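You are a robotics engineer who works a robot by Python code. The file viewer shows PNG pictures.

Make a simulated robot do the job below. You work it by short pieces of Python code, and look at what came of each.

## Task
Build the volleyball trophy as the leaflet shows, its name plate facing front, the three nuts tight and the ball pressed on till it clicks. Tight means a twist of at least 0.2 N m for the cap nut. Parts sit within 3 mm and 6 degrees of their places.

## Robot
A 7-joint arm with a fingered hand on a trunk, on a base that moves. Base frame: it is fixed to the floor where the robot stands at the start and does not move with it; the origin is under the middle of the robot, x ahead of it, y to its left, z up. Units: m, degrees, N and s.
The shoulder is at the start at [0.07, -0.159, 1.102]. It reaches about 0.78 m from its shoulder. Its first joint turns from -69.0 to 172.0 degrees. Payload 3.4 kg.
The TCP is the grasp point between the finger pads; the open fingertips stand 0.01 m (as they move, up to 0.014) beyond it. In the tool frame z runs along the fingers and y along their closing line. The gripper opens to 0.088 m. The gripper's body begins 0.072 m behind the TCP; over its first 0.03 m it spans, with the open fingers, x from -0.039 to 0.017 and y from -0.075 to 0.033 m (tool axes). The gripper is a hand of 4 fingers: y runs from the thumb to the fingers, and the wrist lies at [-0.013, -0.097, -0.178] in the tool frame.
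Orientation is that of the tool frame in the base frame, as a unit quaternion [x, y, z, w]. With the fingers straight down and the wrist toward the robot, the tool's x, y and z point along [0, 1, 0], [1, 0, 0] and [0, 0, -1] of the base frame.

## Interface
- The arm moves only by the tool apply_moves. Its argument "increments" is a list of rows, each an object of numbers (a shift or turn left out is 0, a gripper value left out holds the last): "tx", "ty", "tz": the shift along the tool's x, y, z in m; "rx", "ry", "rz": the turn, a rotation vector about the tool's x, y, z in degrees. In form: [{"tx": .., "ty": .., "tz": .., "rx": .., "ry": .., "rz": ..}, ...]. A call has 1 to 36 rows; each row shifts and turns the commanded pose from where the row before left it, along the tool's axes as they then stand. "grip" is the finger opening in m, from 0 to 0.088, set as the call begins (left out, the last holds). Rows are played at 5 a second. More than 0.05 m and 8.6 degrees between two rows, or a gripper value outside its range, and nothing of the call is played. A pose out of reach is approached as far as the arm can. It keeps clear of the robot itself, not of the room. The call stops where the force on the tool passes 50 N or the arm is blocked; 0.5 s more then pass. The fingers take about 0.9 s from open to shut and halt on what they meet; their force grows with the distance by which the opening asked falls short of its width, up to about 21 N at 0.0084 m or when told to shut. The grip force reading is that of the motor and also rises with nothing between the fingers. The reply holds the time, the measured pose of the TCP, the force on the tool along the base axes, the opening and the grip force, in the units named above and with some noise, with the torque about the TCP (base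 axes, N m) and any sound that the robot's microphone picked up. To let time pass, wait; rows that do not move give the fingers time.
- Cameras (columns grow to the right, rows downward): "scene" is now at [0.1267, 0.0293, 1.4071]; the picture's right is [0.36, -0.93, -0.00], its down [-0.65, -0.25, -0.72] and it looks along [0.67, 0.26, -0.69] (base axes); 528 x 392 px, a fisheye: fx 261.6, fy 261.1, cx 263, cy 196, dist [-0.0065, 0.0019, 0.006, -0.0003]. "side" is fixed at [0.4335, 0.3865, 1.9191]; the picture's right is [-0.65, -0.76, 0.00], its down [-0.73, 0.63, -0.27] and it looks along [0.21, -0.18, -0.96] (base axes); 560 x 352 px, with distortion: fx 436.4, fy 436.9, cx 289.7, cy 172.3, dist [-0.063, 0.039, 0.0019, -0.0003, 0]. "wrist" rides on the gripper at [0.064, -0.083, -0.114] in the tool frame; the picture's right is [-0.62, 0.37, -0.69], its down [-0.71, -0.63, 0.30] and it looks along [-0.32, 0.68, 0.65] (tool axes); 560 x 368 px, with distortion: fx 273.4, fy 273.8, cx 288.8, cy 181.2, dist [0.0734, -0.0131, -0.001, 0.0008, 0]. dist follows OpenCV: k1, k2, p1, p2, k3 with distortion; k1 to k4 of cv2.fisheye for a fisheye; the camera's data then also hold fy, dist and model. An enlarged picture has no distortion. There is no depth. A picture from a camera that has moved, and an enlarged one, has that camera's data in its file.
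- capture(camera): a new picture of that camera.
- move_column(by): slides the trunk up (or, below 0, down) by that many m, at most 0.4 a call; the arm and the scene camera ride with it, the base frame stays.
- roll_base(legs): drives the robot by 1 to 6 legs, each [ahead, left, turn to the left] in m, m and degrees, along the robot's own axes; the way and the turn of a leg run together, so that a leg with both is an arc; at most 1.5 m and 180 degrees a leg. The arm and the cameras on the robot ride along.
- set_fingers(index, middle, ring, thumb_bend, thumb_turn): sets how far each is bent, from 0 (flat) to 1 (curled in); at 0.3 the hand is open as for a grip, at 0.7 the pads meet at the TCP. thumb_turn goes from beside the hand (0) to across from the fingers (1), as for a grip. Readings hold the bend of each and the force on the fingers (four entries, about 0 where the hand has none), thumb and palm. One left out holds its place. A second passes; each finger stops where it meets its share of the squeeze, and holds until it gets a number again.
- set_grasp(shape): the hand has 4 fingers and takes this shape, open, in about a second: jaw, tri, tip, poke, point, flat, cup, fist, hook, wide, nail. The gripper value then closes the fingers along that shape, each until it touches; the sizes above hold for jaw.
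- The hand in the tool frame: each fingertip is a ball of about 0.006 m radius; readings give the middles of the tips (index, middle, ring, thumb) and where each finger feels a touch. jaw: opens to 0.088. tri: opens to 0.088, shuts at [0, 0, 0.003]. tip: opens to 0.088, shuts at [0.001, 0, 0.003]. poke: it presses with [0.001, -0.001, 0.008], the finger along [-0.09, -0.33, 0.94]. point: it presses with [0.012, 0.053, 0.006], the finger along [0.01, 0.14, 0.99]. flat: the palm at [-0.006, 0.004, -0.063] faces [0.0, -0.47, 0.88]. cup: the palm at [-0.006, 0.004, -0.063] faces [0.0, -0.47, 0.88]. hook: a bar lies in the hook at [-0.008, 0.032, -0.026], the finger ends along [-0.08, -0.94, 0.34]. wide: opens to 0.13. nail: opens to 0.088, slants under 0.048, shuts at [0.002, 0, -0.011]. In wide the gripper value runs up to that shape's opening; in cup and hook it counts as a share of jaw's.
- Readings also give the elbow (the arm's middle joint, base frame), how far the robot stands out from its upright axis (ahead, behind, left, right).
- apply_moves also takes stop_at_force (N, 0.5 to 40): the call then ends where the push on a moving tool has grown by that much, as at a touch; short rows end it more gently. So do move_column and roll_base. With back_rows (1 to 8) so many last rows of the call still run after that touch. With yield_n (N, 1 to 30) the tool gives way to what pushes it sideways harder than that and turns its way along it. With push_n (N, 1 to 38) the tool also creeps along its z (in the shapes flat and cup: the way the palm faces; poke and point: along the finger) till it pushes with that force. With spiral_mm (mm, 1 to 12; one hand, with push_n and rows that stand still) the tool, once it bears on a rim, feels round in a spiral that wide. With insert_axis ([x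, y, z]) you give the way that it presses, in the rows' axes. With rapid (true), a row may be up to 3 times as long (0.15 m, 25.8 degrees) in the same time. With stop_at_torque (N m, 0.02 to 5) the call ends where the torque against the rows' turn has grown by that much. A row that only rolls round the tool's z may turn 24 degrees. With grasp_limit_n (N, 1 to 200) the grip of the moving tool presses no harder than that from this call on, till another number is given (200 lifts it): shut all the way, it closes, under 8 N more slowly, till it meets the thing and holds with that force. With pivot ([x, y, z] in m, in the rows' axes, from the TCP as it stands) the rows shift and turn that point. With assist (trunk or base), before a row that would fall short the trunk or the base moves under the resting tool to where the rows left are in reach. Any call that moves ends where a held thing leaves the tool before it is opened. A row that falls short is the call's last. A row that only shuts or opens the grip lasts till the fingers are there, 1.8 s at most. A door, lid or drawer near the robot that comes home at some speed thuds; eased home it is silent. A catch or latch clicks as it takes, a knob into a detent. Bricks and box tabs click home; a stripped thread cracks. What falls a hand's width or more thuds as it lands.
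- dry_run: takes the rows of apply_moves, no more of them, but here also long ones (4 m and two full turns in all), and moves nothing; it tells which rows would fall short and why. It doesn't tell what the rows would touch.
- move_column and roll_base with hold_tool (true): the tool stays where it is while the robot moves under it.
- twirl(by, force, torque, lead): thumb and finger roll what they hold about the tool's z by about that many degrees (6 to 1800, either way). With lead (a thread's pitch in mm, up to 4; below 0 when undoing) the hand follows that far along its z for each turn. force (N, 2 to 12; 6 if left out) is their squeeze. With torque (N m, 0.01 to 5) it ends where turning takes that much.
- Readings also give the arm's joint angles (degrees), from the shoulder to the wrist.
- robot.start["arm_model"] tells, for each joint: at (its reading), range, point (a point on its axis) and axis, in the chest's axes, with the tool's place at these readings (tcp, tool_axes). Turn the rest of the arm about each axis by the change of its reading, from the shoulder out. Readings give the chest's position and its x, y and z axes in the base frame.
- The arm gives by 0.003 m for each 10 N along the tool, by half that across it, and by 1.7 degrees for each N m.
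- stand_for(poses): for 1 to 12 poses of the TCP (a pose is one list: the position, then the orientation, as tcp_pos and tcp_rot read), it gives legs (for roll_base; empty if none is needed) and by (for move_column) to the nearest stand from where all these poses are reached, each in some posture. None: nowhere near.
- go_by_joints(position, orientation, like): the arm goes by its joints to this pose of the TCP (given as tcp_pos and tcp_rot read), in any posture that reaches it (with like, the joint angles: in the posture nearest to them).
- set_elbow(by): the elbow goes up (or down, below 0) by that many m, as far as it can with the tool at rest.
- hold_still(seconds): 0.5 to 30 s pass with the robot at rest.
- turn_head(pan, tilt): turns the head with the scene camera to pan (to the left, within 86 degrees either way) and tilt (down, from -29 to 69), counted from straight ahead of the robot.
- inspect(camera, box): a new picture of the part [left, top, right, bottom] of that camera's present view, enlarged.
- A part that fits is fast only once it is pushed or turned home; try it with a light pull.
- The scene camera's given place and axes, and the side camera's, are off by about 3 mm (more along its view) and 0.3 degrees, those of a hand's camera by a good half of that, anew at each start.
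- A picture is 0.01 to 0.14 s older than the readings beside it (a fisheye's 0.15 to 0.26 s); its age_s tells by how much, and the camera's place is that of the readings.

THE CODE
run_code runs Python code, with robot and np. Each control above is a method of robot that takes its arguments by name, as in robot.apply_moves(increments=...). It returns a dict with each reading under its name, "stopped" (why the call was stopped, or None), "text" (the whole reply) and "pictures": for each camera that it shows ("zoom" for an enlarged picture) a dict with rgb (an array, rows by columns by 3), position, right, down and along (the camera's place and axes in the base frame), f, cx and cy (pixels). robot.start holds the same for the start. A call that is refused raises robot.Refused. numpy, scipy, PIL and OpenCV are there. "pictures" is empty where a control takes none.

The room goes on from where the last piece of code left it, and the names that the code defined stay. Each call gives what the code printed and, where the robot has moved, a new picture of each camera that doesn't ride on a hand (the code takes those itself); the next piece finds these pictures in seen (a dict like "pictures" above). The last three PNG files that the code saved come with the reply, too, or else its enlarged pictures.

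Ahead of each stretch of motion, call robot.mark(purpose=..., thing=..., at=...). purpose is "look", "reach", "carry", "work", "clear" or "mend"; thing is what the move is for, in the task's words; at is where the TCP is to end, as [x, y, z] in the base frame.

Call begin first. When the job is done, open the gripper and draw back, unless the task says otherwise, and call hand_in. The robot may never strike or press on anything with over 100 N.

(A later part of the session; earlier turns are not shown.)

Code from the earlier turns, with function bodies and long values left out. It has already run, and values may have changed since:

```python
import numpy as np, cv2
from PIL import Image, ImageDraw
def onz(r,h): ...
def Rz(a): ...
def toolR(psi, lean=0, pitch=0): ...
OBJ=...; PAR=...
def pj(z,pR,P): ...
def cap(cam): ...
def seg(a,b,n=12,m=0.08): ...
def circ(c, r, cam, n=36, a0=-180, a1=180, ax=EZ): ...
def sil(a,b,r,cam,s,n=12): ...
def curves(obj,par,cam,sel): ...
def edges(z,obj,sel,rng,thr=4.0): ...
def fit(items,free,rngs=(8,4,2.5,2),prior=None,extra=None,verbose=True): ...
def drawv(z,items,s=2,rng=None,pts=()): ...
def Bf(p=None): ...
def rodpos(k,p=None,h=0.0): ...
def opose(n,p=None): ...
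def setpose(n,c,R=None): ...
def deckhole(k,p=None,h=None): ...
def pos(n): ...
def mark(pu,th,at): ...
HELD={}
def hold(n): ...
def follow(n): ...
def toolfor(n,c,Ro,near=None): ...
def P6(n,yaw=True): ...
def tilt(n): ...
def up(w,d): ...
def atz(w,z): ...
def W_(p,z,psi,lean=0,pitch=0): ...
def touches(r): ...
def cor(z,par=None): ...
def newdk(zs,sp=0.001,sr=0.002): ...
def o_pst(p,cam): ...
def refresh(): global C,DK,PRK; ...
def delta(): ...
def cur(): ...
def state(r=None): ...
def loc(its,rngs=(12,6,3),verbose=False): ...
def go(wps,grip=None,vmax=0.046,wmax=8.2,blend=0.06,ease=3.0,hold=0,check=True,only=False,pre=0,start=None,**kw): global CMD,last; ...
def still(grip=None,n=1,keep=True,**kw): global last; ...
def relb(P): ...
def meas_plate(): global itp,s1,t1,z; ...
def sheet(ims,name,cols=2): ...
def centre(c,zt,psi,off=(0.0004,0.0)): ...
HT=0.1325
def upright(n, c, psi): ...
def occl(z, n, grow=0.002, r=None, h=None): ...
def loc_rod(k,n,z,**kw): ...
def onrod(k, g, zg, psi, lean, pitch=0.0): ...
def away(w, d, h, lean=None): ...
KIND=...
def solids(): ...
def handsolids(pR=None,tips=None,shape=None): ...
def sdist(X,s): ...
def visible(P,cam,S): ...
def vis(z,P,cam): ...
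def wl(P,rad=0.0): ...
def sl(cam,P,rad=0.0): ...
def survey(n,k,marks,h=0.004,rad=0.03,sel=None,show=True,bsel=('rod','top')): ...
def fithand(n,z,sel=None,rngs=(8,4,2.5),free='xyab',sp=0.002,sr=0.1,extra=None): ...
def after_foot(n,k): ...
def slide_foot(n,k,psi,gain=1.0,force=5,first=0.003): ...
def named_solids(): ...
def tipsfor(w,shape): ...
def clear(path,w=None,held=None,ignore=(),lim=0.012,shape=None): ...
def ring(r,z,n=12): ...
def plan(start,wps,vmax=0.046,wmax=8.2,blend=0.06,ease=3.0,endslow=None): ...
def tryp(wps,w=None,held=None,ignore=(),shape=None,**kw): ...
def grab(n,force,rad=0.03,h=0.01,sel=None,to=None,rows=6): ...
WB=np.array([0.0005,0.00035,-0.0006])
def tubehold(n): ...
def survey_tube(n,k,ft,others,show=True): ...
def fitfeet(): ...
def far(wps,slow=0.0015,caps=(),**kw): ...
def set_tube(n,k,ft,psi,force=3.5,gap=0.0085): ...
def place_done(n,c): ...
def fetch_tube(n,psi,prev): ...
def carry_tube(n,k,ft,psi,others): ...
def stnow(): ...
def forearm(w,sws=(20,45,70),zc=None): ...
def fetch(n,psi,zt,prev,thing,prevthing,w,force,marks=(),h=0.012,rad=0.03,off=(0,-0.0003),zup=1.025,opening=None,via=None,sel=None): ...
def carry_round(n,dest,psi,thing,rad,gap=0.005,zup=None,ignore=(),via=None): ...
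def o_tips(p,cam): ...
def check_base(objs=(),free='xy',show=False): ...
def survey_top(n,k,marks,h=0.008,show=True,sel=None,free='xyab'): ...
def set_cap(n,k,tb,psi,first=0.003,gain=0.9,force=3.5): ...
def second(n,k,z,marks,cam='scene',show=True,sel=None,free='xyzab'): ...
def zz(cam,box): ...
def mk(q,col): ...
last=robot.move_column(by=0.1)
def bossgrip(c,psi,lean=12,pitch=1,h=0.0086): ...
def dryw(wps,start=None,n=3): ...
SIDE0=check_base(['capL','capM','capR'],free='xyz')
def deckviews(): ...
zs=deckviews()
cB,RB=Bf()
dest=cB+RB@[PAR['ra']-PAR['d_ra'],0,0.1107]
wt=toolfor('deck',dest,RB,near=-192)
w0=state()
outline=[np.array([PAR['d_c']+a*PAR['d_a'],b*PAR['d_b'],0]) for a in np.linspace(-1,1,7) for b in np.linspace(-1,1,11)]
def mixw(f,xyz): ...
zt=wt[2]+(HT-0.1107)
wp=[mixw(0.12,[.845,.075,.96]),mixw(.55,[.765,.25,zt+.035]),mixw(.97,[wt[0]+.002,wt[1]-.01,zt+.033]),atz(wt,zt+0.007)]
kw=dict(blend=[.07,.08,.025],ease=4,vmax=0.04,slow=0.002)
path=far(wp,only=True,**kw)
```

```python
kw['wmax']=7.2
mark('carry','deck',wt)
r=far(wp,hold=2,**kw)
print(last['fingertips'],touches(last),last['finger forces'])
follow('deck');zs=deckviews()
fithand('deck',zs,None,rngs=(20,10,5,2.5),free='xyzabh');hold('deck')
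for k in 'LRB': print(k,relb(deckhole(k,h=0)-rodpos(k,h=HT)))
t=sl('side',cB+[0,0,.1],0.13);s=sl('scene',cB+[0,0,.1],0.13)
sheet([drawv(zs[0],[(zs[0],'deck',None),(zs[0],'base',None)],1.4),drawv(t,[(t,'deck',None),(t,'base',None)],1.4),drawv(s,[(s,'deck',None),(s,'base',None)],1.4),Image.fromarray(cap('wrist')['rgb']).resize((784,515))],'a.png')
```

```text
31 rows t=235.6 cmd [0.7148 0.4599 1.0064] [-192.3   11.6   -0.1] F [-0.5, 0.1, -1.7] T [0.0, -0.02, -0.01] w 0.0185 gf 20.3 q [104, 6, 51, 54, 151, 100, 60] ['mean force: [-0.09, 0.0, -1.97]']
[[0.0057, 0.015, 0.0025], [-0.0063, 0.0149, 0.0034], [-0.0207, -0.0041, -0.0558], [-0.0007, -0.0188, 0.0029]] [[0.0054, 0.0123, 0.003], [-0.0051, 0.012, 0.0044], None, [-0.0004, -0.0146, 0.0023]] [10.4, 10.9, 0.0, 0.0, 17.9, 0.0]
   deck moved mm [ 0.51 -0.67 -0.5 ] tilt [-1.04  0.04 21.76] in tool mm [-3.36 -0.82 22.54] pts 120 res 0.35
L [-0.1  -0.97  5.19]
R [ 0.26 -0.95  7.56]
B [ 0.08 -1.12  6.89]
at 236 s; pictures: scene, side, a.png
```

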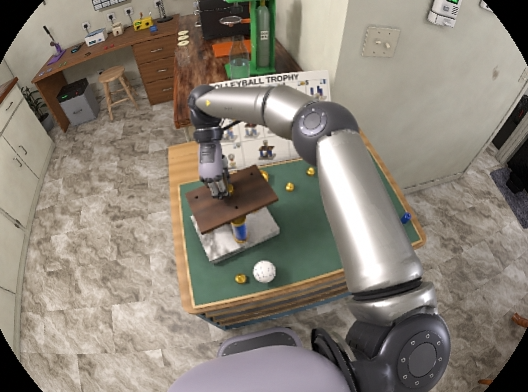

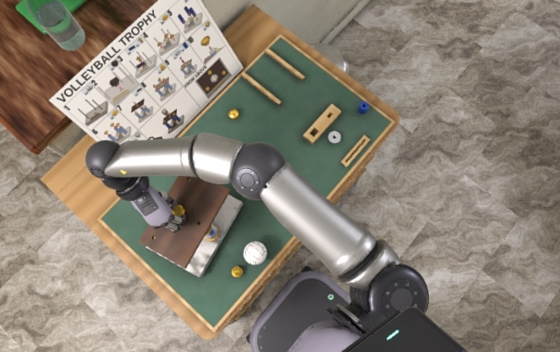

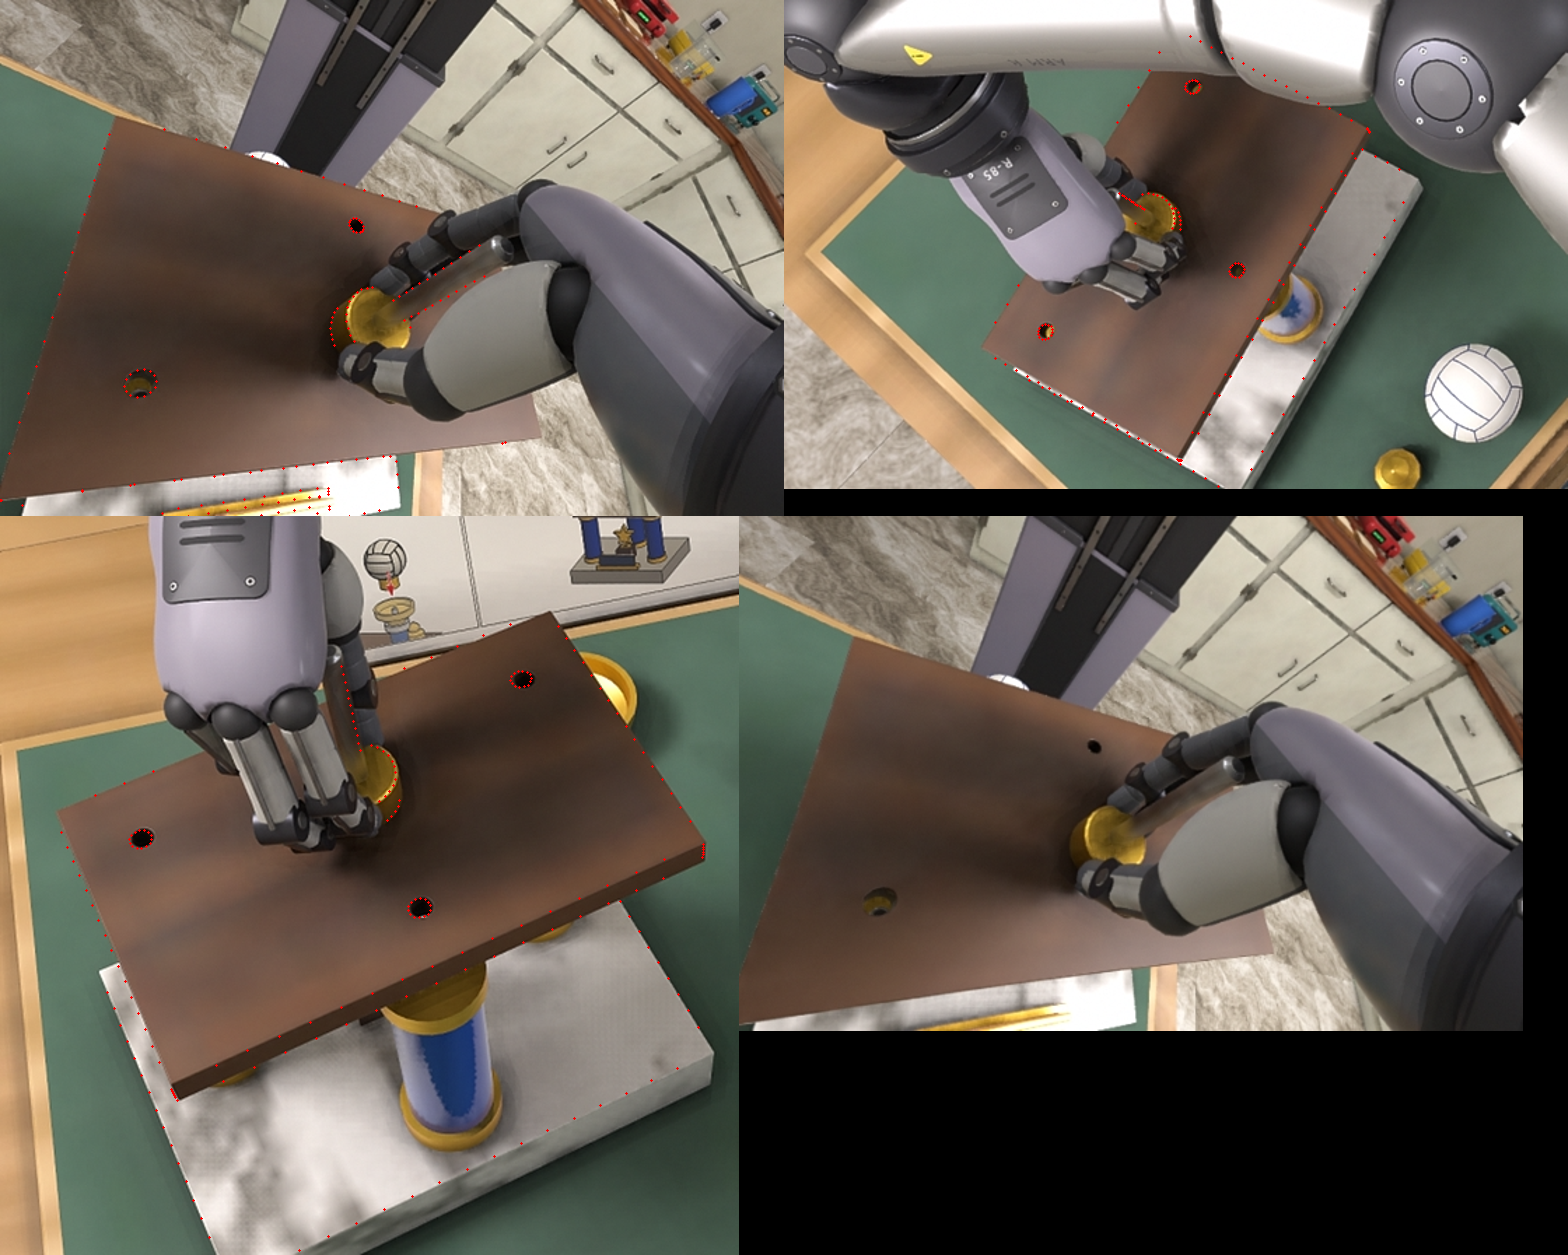

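```python
def woodmask(z,grow=7):
    im=cv2.GaussianBlur(z['rgb'],(0,0),1.2).astype(int);m=((im[...,0]-im[...,2]>10)&(im[...,0]>im[...,1])).astype(np.uint8)
    z['mask']=cv2.dilate(m,np.ones((grow,grow),np.uint8))>0;return z
def deck_survey(show=True):
    cB,RB=Bf();follow('deck');zs=deckviews()
    fithand('deck',zs,None,rngs=(10,5,2.5),free='xyzabh')
    t=sl('side',cB+[0,0,.1],0.13);s=sl('scene',cB+[0,0,.1],0.13);t['dk']=SIDE0[0]['dk'];t['piv']=SIDE0[0]['piv']
    th=[sl('side',deckhole(k),0.01) for k in 'LRB'];sh=[sl('scene',deckhole(k),0.01) for k in 'LRB']
    for q in th: q['dk']=t['dk'];q['piv']=t['piv']
    prs=newdk([s]+sh,0.0008,0.0006);zb=wl(cB+RB@[.065,0,0],0.08)
    fit([(s,'base',['top']),(s,'tube3',['s1','s2']),(s,'foot3',['fl','bot'])],list(prs),rngs=(4,2.5),prior=prs,verbose=False)
    for q in [t,s]: woodmask(q)
    s2=dict(s);s2.pop('mask')
    its=[(q,'deck',None) for q in zs]+[(t,'deck',['top','bot','boss']),(s,'deck',['top','bot','v','boss']),(s2,'base',['top']),(zb,'base',['top'])]+[(q,'deck',['hole'+k]) for q,k in zip(th+sh,'LRBLRB')]
    fit(its,P6('deck')+list(PRK)+list(prs),rngs=(6,4,2.5),prior={**PRK,**prs},verbose=show);hold('deck')
    print('   true-cmd',np.round(delta()*[1e3,1e3,1e3,57.3,57.3,57.3],2),'tilt',tilt('deck'),'base h',np.degrees(PAR['bh']))
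    for k in 'LRB': print('  ',k,relb(deckhole(k,h=0)-rodpos(k,h=HT)))
    zh=wl(deckhole('R'),0.012)
    if show:
        ims=[]
        for q,k in zip(th+sh+[zh],'LRBLRBR'):
            im=drawv(q,[(q,'deck',['hole'])],4,pts=[rodpos(k,h=HT)]);u=pj(q,cor(q),deckhole(k)[None])[0]*4;h=200 if q is not zh else 400
            ims.append(im.crop((int(u[0]-h),int(u[1]-h),int(u[0]+h),int(u[1]+h))).resize((400,400)))
        sheet(ims,'a.png',4)
    return its
print([ (n,relb(pos(n)-cB)[:2]) for n in KIND['tube']+KIND['foot']])
its=deck_survey()
```

```text
[('tubeL', array([20.35, 71.65])), ('tube2', array([-48.56,  -1.16])), ('tube3', array([ 21.55, -71.25])), ('foot1', array([ 21.49, -71.9 ])), ('foot2', array([-48.46,  -0.  ])), ('foot3', array([21.49, 71.9 ]))]
   deck moved mm [-0.03  0.01 -0.05] tilt [-1.04  0.05 21.75] in tool mm [-3.37 -0.78 22.59] pts 121 res 0.30
wrist/deck:119,0.28 wrist/deck:61,0.23 side/deck:85,0.21 scene/deck:101,0.15 scene/base:38,0.27 wrist/base:4,0.32 side/deck:14,0.35 side/deck:13,0.66 side/deck:14,0.45 scene/deck:14,0.09 scene/deck:14,0.19 scene/deck:14,0.14
deckx=0.7158(0.07) decky=0.4584(0.04) deckz=0.1713(0.19) decka=-0.0152(0.81) deckb=0.0046(0.92) deckh=0.3768(0.47) e92_0=0.0006(0.08) e92_1=-0.0002(0.05) e92_2=-0.0001(0.20) e92_3=0.0001(0.51) e92_4=0.0008(0.56) e92_5=-0.0009(0.51) e93_0=0.0003(0.11) e93_1=0.0001(0.05) e93_2=-0.0001(0.21) e93_3=-0.0003(0.26) e93_4=-0.0004(0.28) e93_5=0.0001(0.28)
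   true-cmd [ 0.55 -0.19 -0.12  0.    0.05 -0.05] tilt [-0.87  0.27 21.59] base h 21.62021534452268
   L [-0.04 -1.51  5.91]
   R [-0.11 -1.5   7.7 ]
   B [-0.07 -1.46  7.5 ]
at 236 s; pictures: a.png
```

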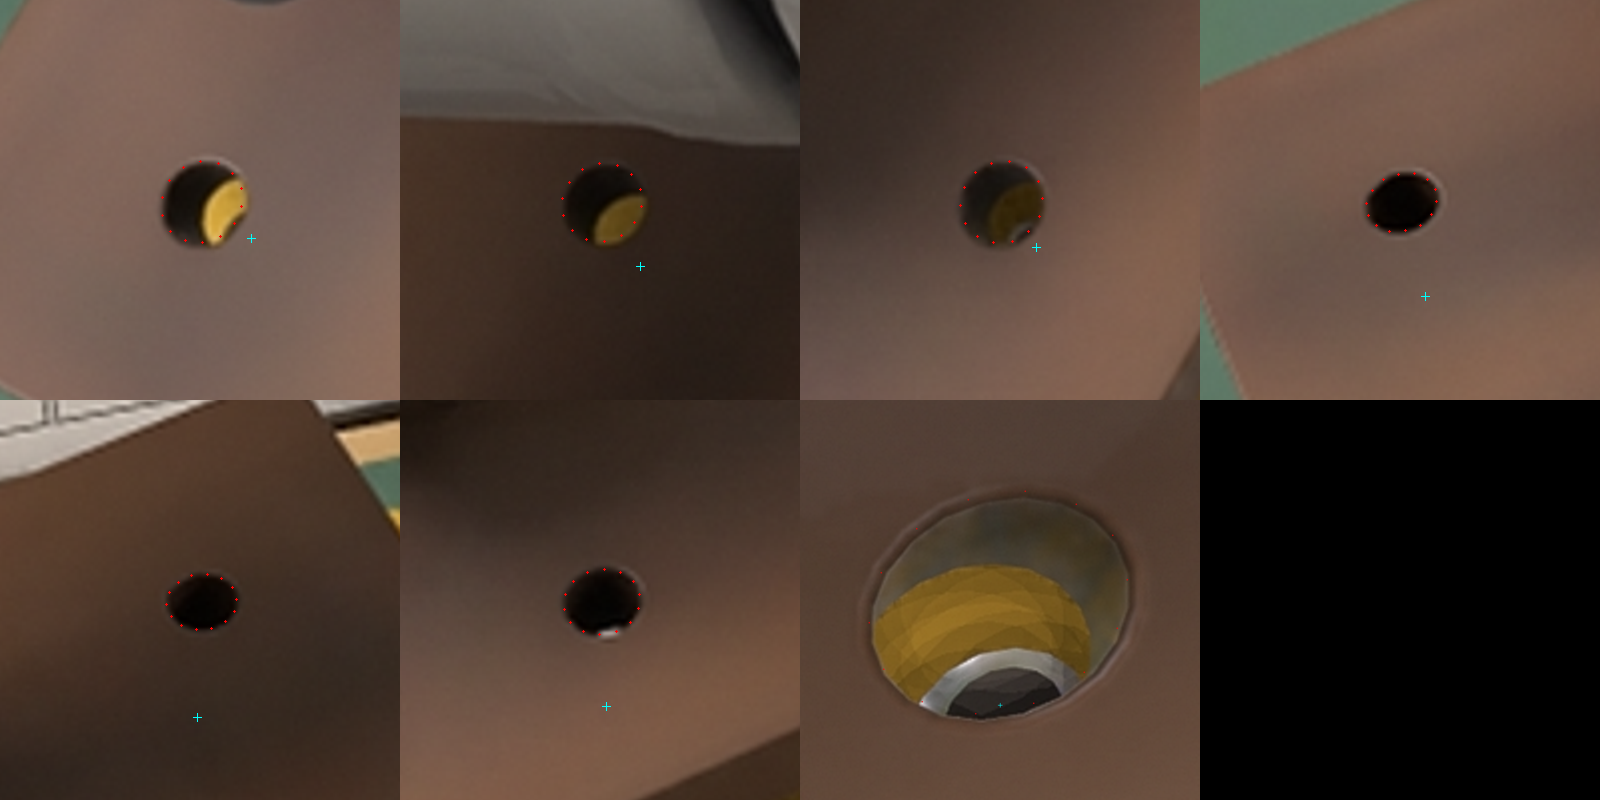

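```python
dest=cB+RB@[PAR['ra']-PAR['d_ra'],-0.0001,0.1107];TIPZ=HT-0.1107
wt=toolfor('deck',dest,RB,near=-192)
r=go([up(wt,TIPZ+0.0035),up(wt,TIPZ+0.002)],vmax=0.002,ease=0,blend=0.001,stop_at_force=2.5,hold=2)
its=deck_survey()
```

```text
5 rows t=236.8 cmd [0.7142 0.4609 1.0014] [-192.3   10.7   -0. ] F [0.2, -0.2, -2.4] T [-0.03, -0.01, 0.01] w 0.0185 gf 20.0 q [104, 7, 51, 55, 151, 99, 59] ['mean force: [0.1, -0.09, -1.91]']
   deck moved mm [ 0.02 -0.01  0.01] tilt [-0.12 -0.23 21.78] in tool mm [-3.37 -0.84 22.52] pts 121 res 0.25
wrist/deck:121,0.28 wrist/deck:61,0.19 side/deck:84,0.19 scene/deck:101,0.13 scene/base:37,0.27 wrist/base:5,0.10 side/deck:14,0.36 side/deck:13,0.34 side/deck:14,0.42 scene/deck:14,0.08 scene/deck:14,0.18 scene/deck:14,0.07
deckx=0.7148(0.07) decky=0.4604(0.04) deckz=0.1668(0.18) decka=0.0001(0.80) deckb=-0.0018(0.88) deckh=0.3768(0.46) e94_0=-0.0001(0.08) e94_1=0.0006(0.05) e94_2=0.0003(0.19) e94_3=-0.0001(0.49) e94_4=0.0003(0.52) e94_5=-0.0012(0.49) e95_0=0.0006(0.11) e95_1=0.0003(0.05) e95_2=-0.0004(0.21) e95_3=-0.0002(0.26) e95_4=-0.0003(0.28) e95_5=0.0002(0.28)
   true-cmd [-0.08  0.55  0.26 -0.01  0.02 -0.07] tilt [ 0.   -0.1  21.59] base h 21.62021534452268
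   L [-0.21  0.77  2.49]
   R [-0.29  0.77  2.58]
   B [-0.25  0.81  2.41]
at 237 s; pictures: scene, side, a.png
```

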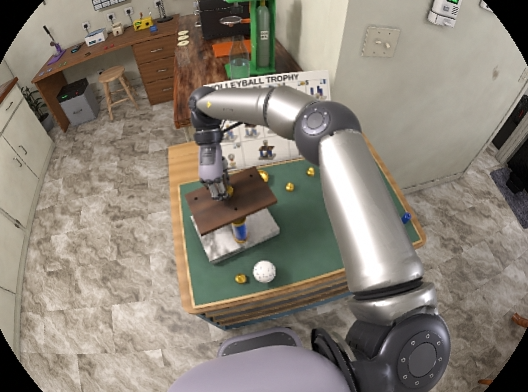

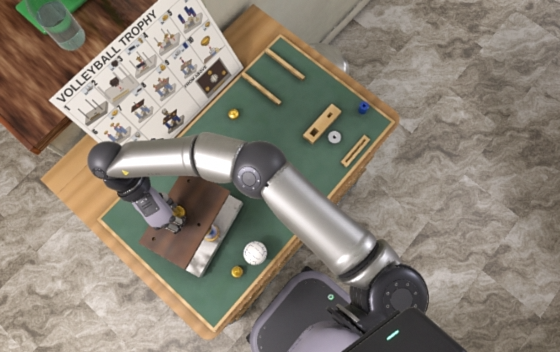

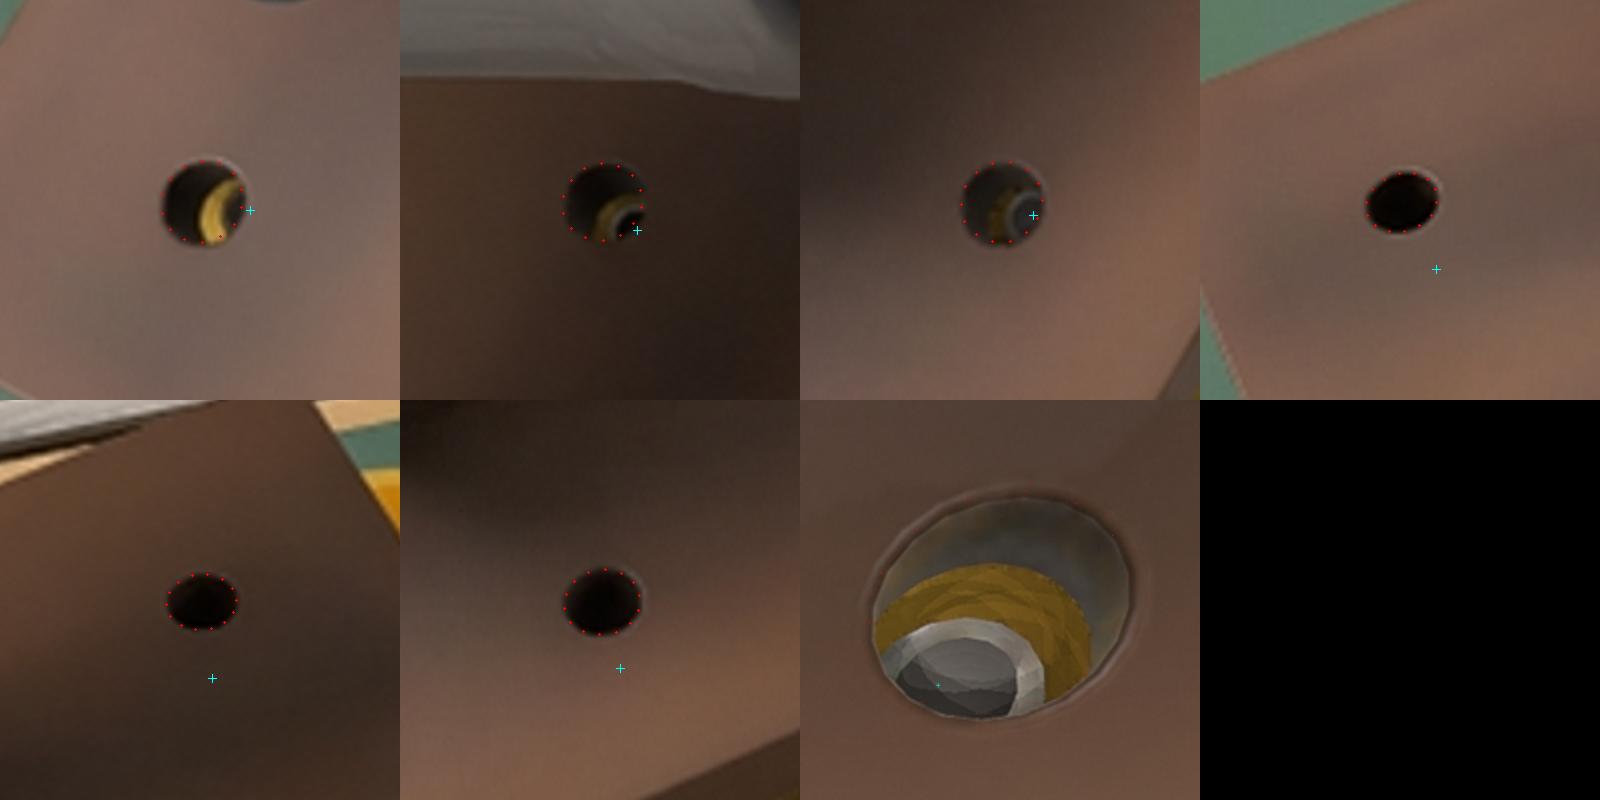

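```python
def o_thru(p,cam):
    c,R=opose('deck',p);h=deckhole('R',p,h=0)+np.array([p['hx'],p['hy'],0]);t=rodpos('R',p,HT)+np.array([p['tx'],p['ty'],0])
    return dict(top=circ(h+R[:,2]*(p['d_h']-.0004),p['hr'],cam,40),bot=circ(h+R[:,2]*.0002,p['hr'],cam,30,95,265),tip=circ(t,p['tr'],cam,24,85,250),sh=circ(t-[0,0,.001],p['tr2'],cam,24,85,250))
OBJ['thru']=o_thru;PAR.update(hx=0.,hy=0.,tx=0.,ty=0.,hr=.0038,tr=.0022,tr2=.003)
zh=wl(deckhole('R'),0.012);zh.pop('hand')
fit([(zh,'thru',['top','bot'])],['hx','hy','hr'],rngs=(5,3,2))
u=pj(zh,cor(zh),deckhole('R')[None])[0]
def px2(x,y): return u+(np.array([x,y])-[1000,600])/2
p,R=cor(zh);q=px2(958,688);d=R@[(q[0]-zh['cx'])/zh['f'],(q[1]-zh['cy'])/zh['f'],1];P=onz((p,d),PAR['bz']+HT)-rodpos('R',h=HT);PAR['tx'],PAR['ty']=P[:2]
fit([(zh,'thru',['tip','sh'])],['tx','ty','tr'],rngs=(3,2))
print('hole-rod',relb(deckhole('R',h=0)+[PAR['hx']-PAR['tx'],PAR['hy']-PAR['ty'],0]-rodpos('R',h=HT)))
im=drawv(zh,[(zh,'thru',None)],6);im.crop((int(u[0]*6-500),int(u[1]*6-450),int(u[0]*6+500),int(u[1]*6+450))).save('a.png')
```

```text
wrist/thru:69,0.32
hx=0.0001(0.01) hy=0.0001(0.01) hr=0.0037(0.01)
wrist/thru:21,1.32
tx=-0.0001(0.03) ty=0.0007(0.02) tr=0.0022(0.02)
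hole-rod [-0.33  0.19  2.58]
at 237 s; pictures: a.png
```

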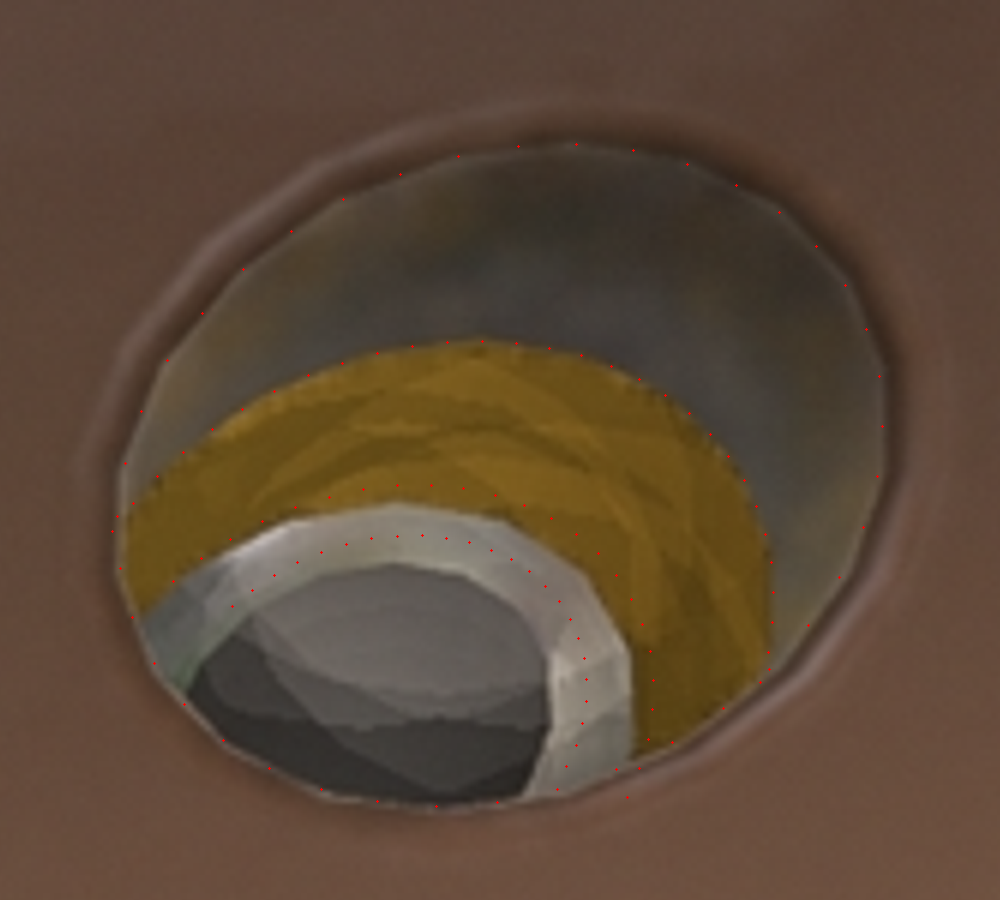

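```python
w0=state();w1=w0.copy();w1[:3]+=RB@[0.00035,-0.0005,-0.001]
zseat=w0[2]-(pos('deck')[2]-(PAR['bz']+0.1107));print(zseat)
r=go([w1,atz(w1,w0[2]-0.007),atz(w1,zseat-0.0015)],vmax=0.0025,ease=0,blend=0.0003,stop_at_force=3.0,hold=2,check=False)
print(last['fingertips'],last['finger forces'])
its=deck_survey()
```

```text
0.9774083389884518
13 rows t=239.6 cmd [0.7147 0.4602 0.9759] [-192.3   10.7   -0. ] F [-0.5, 0.6, 0.0] T [-0.01, 0.04, -0.1] w 0.0173 gf 20.2 q [101, 7, 51, 54, 150, 97, 58] ['mean force: [0.47, 0.39, 0.04]']
[[0.0068, 0.014, 0.0034], [-0.0082, 0.0143, 0.0025], [-0.0207, -0.0041, -0.0558], [-0.0008, -0.0178, 0.0018]] [9.0, 9.0, 0.0, 0.0, 17.8, 0.0]
   deck moved mm [-0.07  0.27 -0.02] tilt [-0.03 -0.26 21.94] in tool mm [-3.64 -0.76 22.41] pts 110 res 0.30
wrist/deck:112,0.35 wrist/deck:54,0.23 side/deck:83,0.18 scene/deck:98,0.15 scene/base:35,0.19 wrist/base:4,0.45 side/deck:11,0.36 side/deck:9,1.07 side/deck:9,0.81 scene/deck:10,0.44 scene/deck:11,0.69 scene/deck:11,0.34
deckx=0.7155(0.08) decky=0.4592(0.05) deckz=0.1417(0.21) decka=0.0037(0.99) deckb=-0.0001(1.12) deckh=0.3791(0.54) e96_0=0.0002(0.09) e96_1=-0.0003(0.05) e96_2=0.0005(0.21) e96_3=0.0002(0.54) e96_4=0.0004(0.56) e96_5=-0.0009(0.52) e97_0=0.0006(0.11) e97_1=0.0003(0.05) e97_2=-0.0003(0.23) e97_3=-0.0002(0.27) e97_4=-0.0002(0.29) e97_5=0.0003(0.28)
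   true-cmd [ 0.18 -0.3   0.49  0.01  0.02 -0.05] tilt [ 0.21 -0.   21.72] base h 21.62021534452268
   L [ -0.18  -0.58 -22.37]
   R [  0.08  -0.58 -22.86]
   B [ -0.05  -0.7  -22.72]
at 240 s; pictures: scene, side, a.png
```

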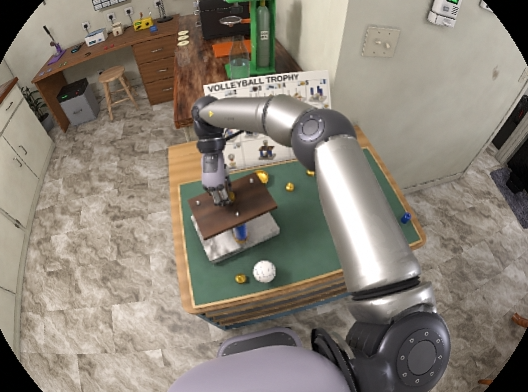

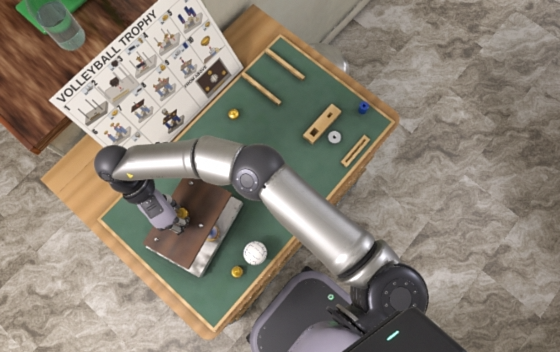

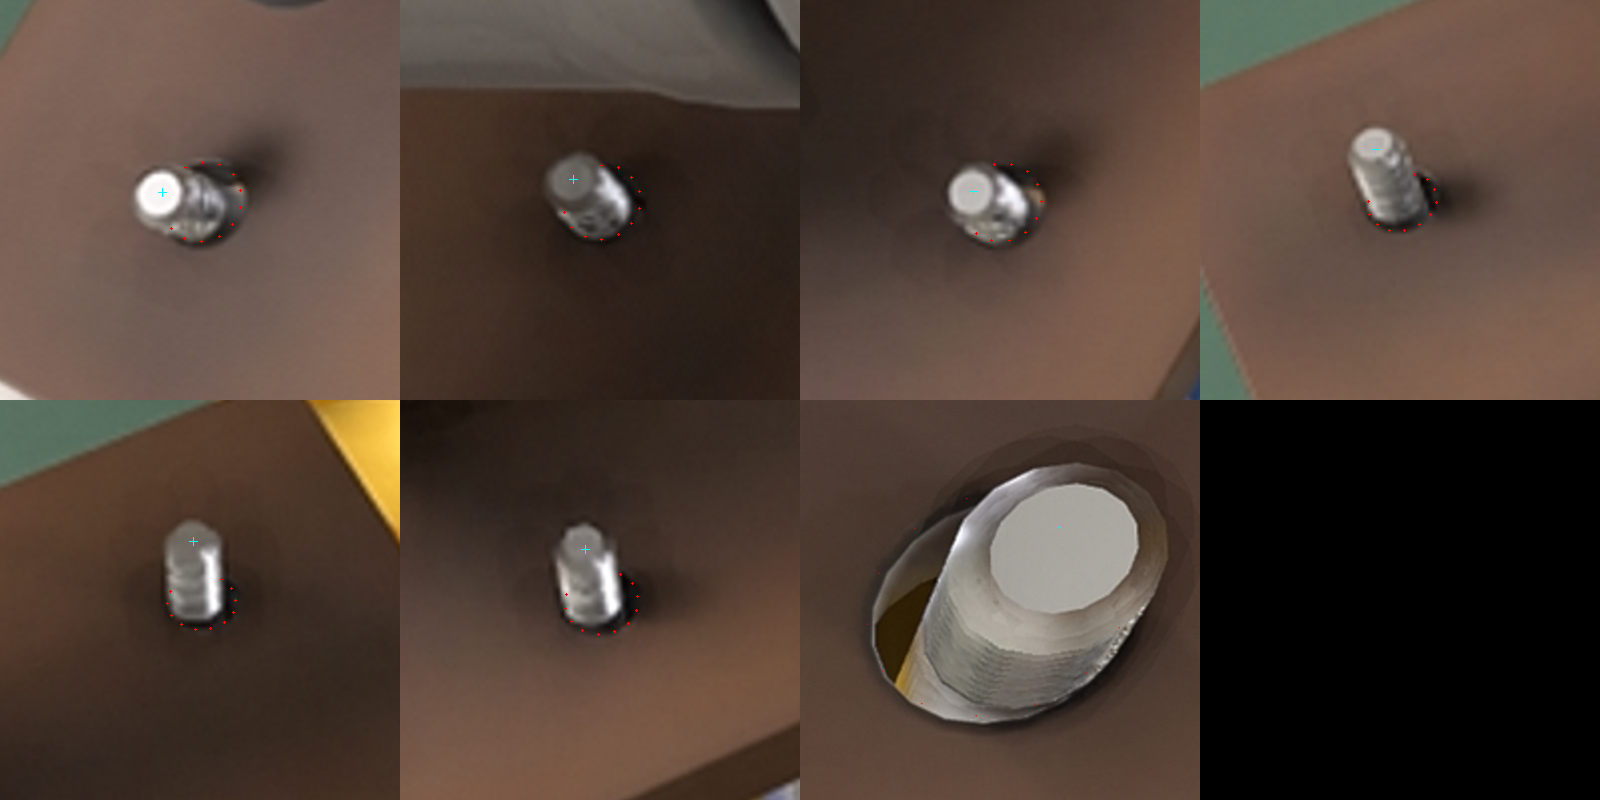

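```python
c,_=opose('deck');setpose('deck',np.r_[c[:2],0.9540],Rz(np.degrees(PAR['deckh'])));DT=0.9540+PAR['d_h']
for k in 'LRB':
    q=rodpos(k)
    for ps in (20,50,80):
        print(k,ps,dryw([up(C,.09),W_(q,1.06,-60),W_(q,.985,ps),W_(q,.985,-80),W_(q,.985,-200),W_(q,.985,-240)],n=4)[:200])
ims=[]
for n in KIND['nut']:
    for v in globals()['V_'+n]:
        im=drawv(v,[],5,pts=[pos(n)+[0,0,h] for h in (.02,.028)]);u=pj(v,cor(v),(pos(n)+[0,0,.012])[None])[0]*5
        ims.append(im.crop((int(u[0]-260),int(u[1]-260),int(u[0]+260),int(u[1]+260))))
sheet(ims[0::2]+ims[1::2],'a.png',3)
```

```text
L 20 every row is in reach
L 50 every row is in reach
L 80 would fall short: row 12, 13 (row 12: joint 7 at its end (1 is at the shoulder); short by 0.005 m and 8.0 degrees; another posture of the arm reaches the last pose; with assist the robot looks for a p
R 20 every row is in reach
R 50 every row is in reach
R 80 would fall short: row 12, 13 (row 12: joint 7 at its end (1 is at the shoulder); short by 0.013 m and 26.0 degrees; another posture of the arm reaches the last pose; with assist the robot looks for a 
B 20 every row is in reach
B 50 every row is in reach
B 80 would fall short: row 12, 13 (row 12: joint 7 at its end (1 is at the shoulder); short by 0.006 m and 11.0 degrees; another posture of the arm reaches the last pose; with assist the robot looks for a
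at 240 s; pictures: scene, side, a.png
```

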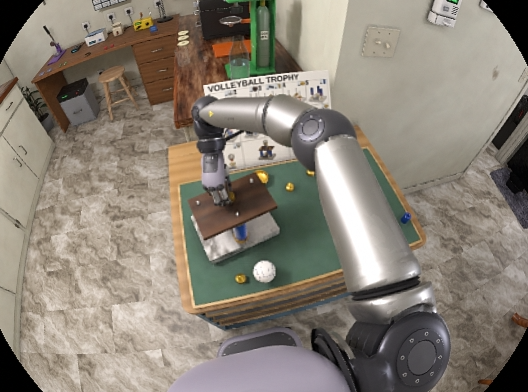

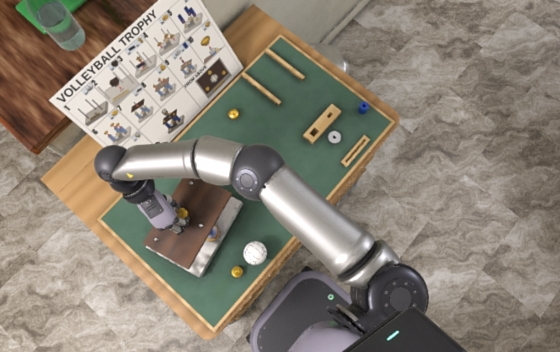

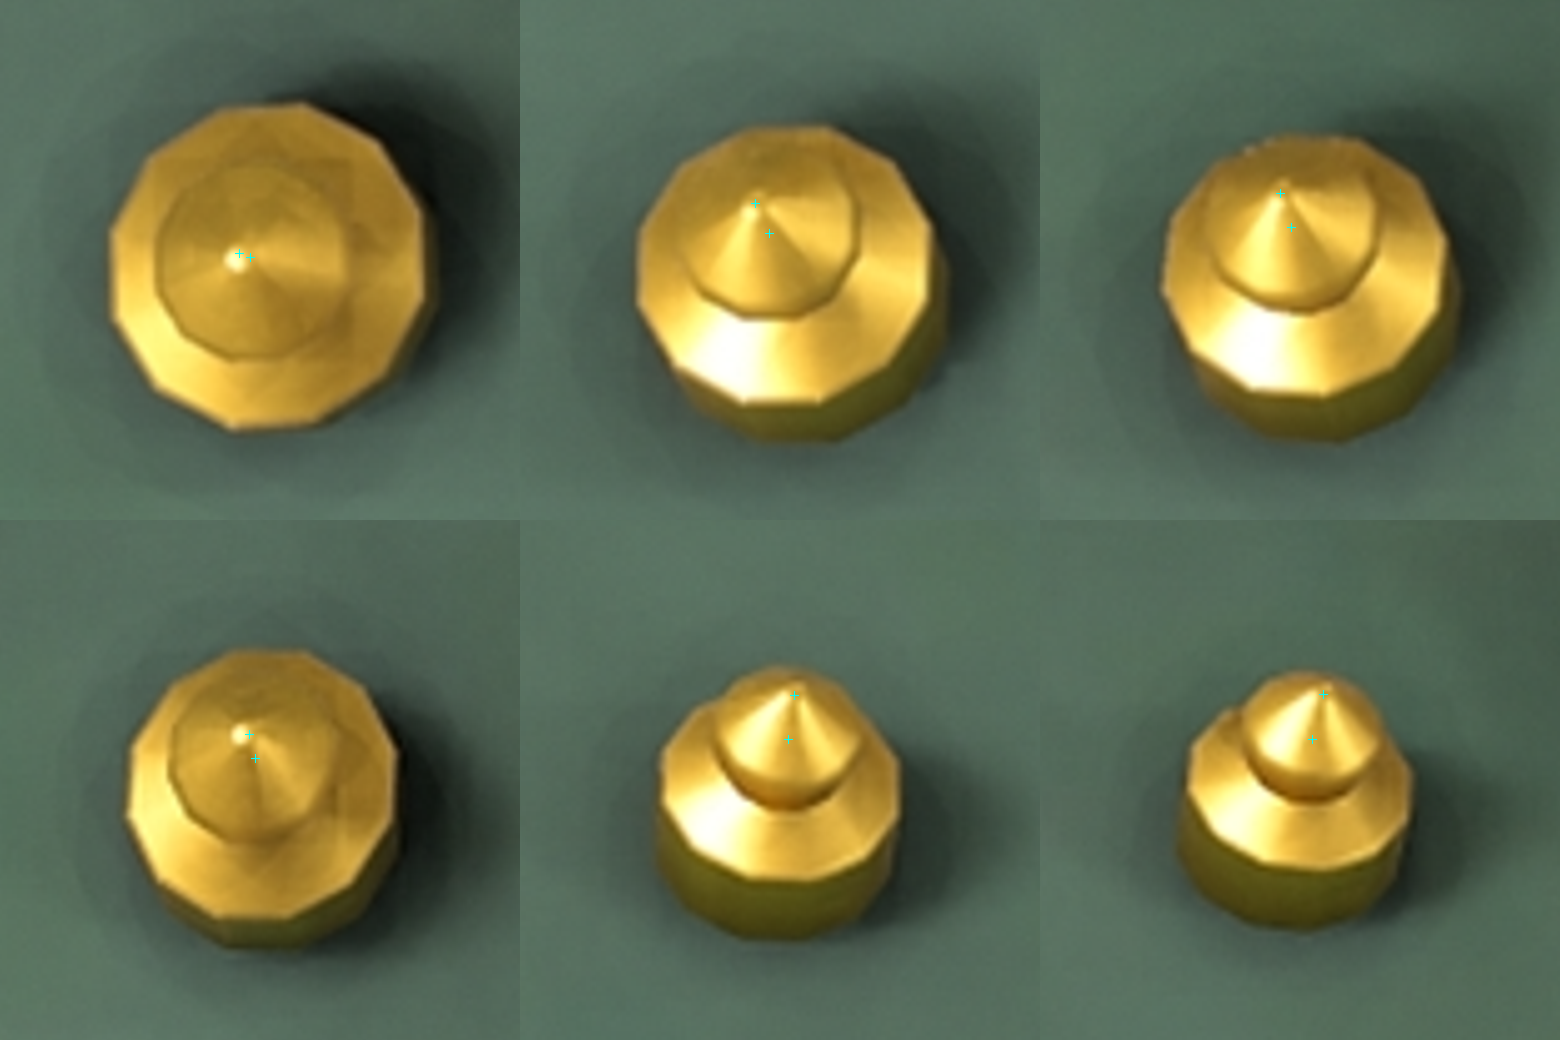

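```python
def gon(c,R,r,z,cam,n=3,keep=None):
    a=np.radians(np.arange(13)*30+15);Vv=c+np.c_[r*np.cos(a),r*np.sin(a),np.full(13,z)]@R.T;P=[];T=[]
    for i in range(12):
        p,t=seg(Vv[i],Vv[i+1],n,.2);nr=R@[np.cos(a[i]+np.pi/12),np.sin(a[i]+np.pi/12),0];v=cam-p[n//2];v/=np.linalg.norm(v)
        P.append(p);T.append(t*(1 if keep is None else bool(keep(nr@v,R[:,2]@v))))
    return np.concatenate(P),np.concatenate(T)
def cone(c,a,r0,z0,r1,z1,cam,s,n=6):
    e1=cam-c;h=e1@a;e1=e1-a*h;D=np.linalg.norm(e1);e1/=D;e2=np.cross(a,e1);m=(r1-r0)/(z1-z0);k=(r0+m*(h-z0))/D
    ok=abs(k)<.95;k=np.clip(k,-.95,.95);o=k*e1+s*np.sqrt(1-k*k)*e2;P,T=seg(c+a*z0+r0*o,c+a*z1+r1*o,n,.12);return P,T*ok
def shp_nut(p,cam,c,R):
    a=R[:,2];o=dict(top=gon(c,R,p['n_r'],p['n_h'],cam,keep=lambda nv,av: nv>-.55),bot=gon(c,R,p['n_r'],0,cam,keep=lambda nv,av: nv>.1),
      ring=gon(c,R,p['n_ar'],p['n_az'],cam,2,keep=lambda nv,av: nv>-.5))
    for s in (1,-1):
        o['s%d'%s]=sil(c,c+a*p['n_h'],p['n_r']*.985,cam,s,4);o['cone%d'%s]=cone(c,a,p['n_ar']*.98,p['n_az']+.001,0.0008,p['n_t'],cam,s)
    return o
PAR.update(n_r=.0133,n_ar=.0081,n_az=.021,n_t=.029)
its=[]
for n in KIND['nut']:
    vs=globals()['V_'+n];best=[]
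    for h in range(0,30,3):
        PAR[n+'h']=np.radians(h);sc=0
        for v in vs:
            ok,m,nn=edges(v,n,['top','bot'],3);pR=cor(v);P,_=curves(n,PAR,pR[0],['top','bot']);e=((pj(v,pR,P)-m)*nn).sum(1)[ok];sc+=np.std(np.clip(e,-1.5,1.5))
        best.append((sc,h))
    PAR[n+'h']=np.radians(min(best)[1]);its+=[(v,n,['top','bot','ring']) for v in vs]
fit(its,[n+k for n in KIND['nut'] for k in 'xyh']+['n_r','n_h','n_ar','n_az'],rngs=(3,2,1.5))
print([tilt(n)[2] for n in KIND['nut']])
ims=[]
for v,n,_ in its:
    im=drawv(v,[(v,n,None)],5);u=pj(v,cor(v),(pos(n)+[0,0,.012])[None])[0]*5
    ims.append(im.crop((int(u[0]-260),int(u[1]-220),int(u[0]+260),int(u[1]+220))))
sheet(ims[0::2]+ims[1::2],'a.png',3)
```

```text
side/nut1:36,0.45 scene/nut1:54,0.27 side/nut2:59,0.12 scene/nut2:52,0.18 side/nut3:56,0.15 scene/nut3:53,0.35
nut1x=0.5576(0.05) nut1y=0.4519(0.05) nut1h=0.3938(18.77) nut2x=0.8356(0.05) nut2y=0.2780(0.04) nut2h=0.3499(16.76) nut3x=0.8904(0.06) nut3y=0.1982(0.05) nut3h=0.2516(19.28) n_r=0.0134(0.02) n_h=0.0121(0.11) n_ar=0.0076(0.13) n_az=0.0222(0.30)
[np.float64(22.56), np.float64(20.05), np.float64(14.41)]
at 240 s; pictures: a.png
```

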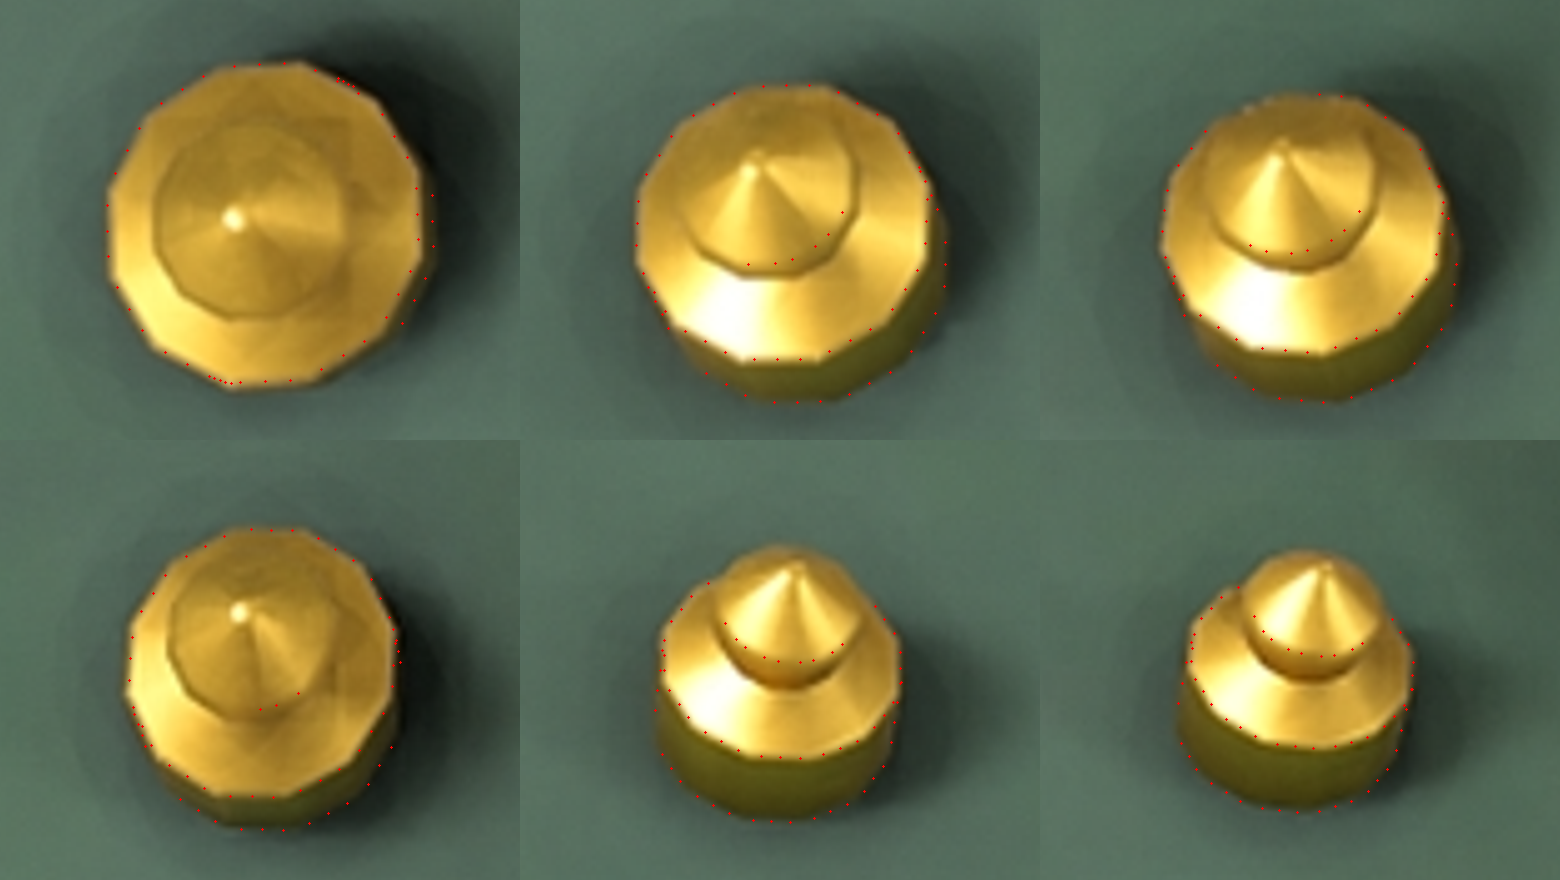

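```python
src=open('lib11.py').read();s0=src.index('def solids');s1=src.index('def handsolids')
exec(src[s0:s1].replace("(p['n_r']-.0004,0,p['n_h']),(.008,0,.026)","(p['n_r']-.0008,0,p['n_h']),(.0055,0,.024)"))
PAR.update(n_ar=.0082,n_az=.021)
w0=C+np.r_[WB,0,0,0];wg=centre(pos('nut3'),PAR['mz']+0.0105,-75.6,off=(0,-0.0008))
a=atz(w0,1.085);b=atz(wg+0.45*(w0-wg),1.05);b[4:]=0
wp=[a,b,up(wg,0.075),wg];kw=dict(blend=[0.035,0.08,0.035],caps=[(atz(w0,1.03),0.022)],slow=0.002)
path=far(wp,only=True,**kw);res=clear(path,0.044,lim=0.03);forearm(wg)
```

```text
24 every row is in reach
   clearance: rodL-ring 30mm@0.0, rodB-index 12mm@0.0, capR-index 13mm@0.0, tube2-index 23mm@0.0, nut3-thumb 7mm@23.0, deck-middle -2mm@0.0, boss-thumb 6mm@0.0, deckrod-palm -5mm@0.0 (24 rows)
   wrist dist 0.563 forearm ['20:deck 80', '45:deck 81', '70:deck 81']
at 240 s; pictures: scene, side
```

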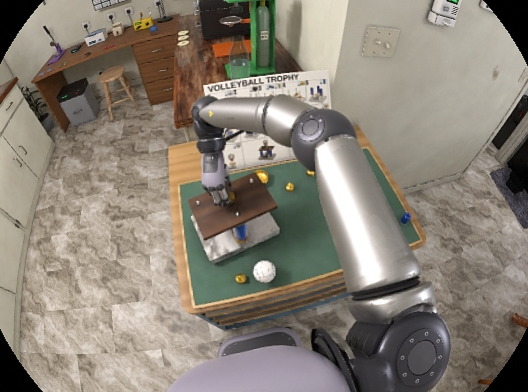

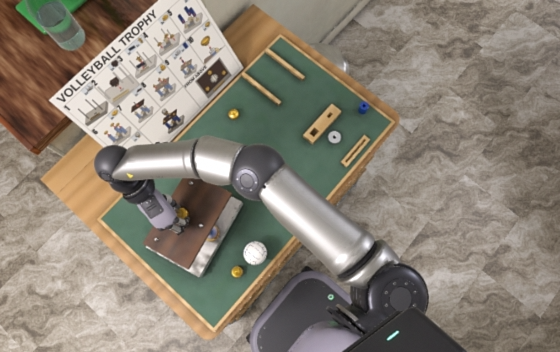

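```python
wg=centre(pos('nut3'),PAR['mz']+0.0105,-45.6,off=(0,-0.0008))
b=atz(wg+0.45*(w0-wg),1.05);b[4:]=0
wp=[a,b,up(wg,0.075),wg]
path=far(wp,only=True,**kw);res=clear(path[3:],0.044,lim=0.03);forearm(wg)
if all(v[0]>0.005 for v in res.values()):
    mark('clear','deck',a);mark('reach','cap nut',wg)
    far(wp,grip=0.044,pre=2,hold=1,**kw)
    z=wl(pos('nut3')+[0,0,.014],0.03);loc([(z,'nut3',['top','bot'])],rngs=(16,8,4))
    print(np.round(toolR(wg[3]).T@(state()-wg)[:3]*1e3,2))
    drawv(z,[(z,'nut3',None)],2.5).save('a.png')
```

```text
28 every row is in reach
   clearance: nut3-thumb 7mm@24.0, deckrod-thumb 16mm@0.0 (25 rows)
   wrist dist 0.525 forearm ['20:deck 93', '45:deck 93', '70:deck 93']
31 rows t=247.1 cmd [0.8902 0.1971 0.8236] [-45.6  -0.   -0. ] F [0.0, 0.4, 0.1] T [-0.01, -0.02, 0.0] w 0.0438 gf 0.1 q [94, 27, 30, 60, 77, 43, -71] []
   true-cmd mm [-0.01  0.04 -0.37] deg [0.02 0.   0.  ]
[-0.9  -0.17 -0.55]
at 247 s; pictures: scene, side, a.png
```

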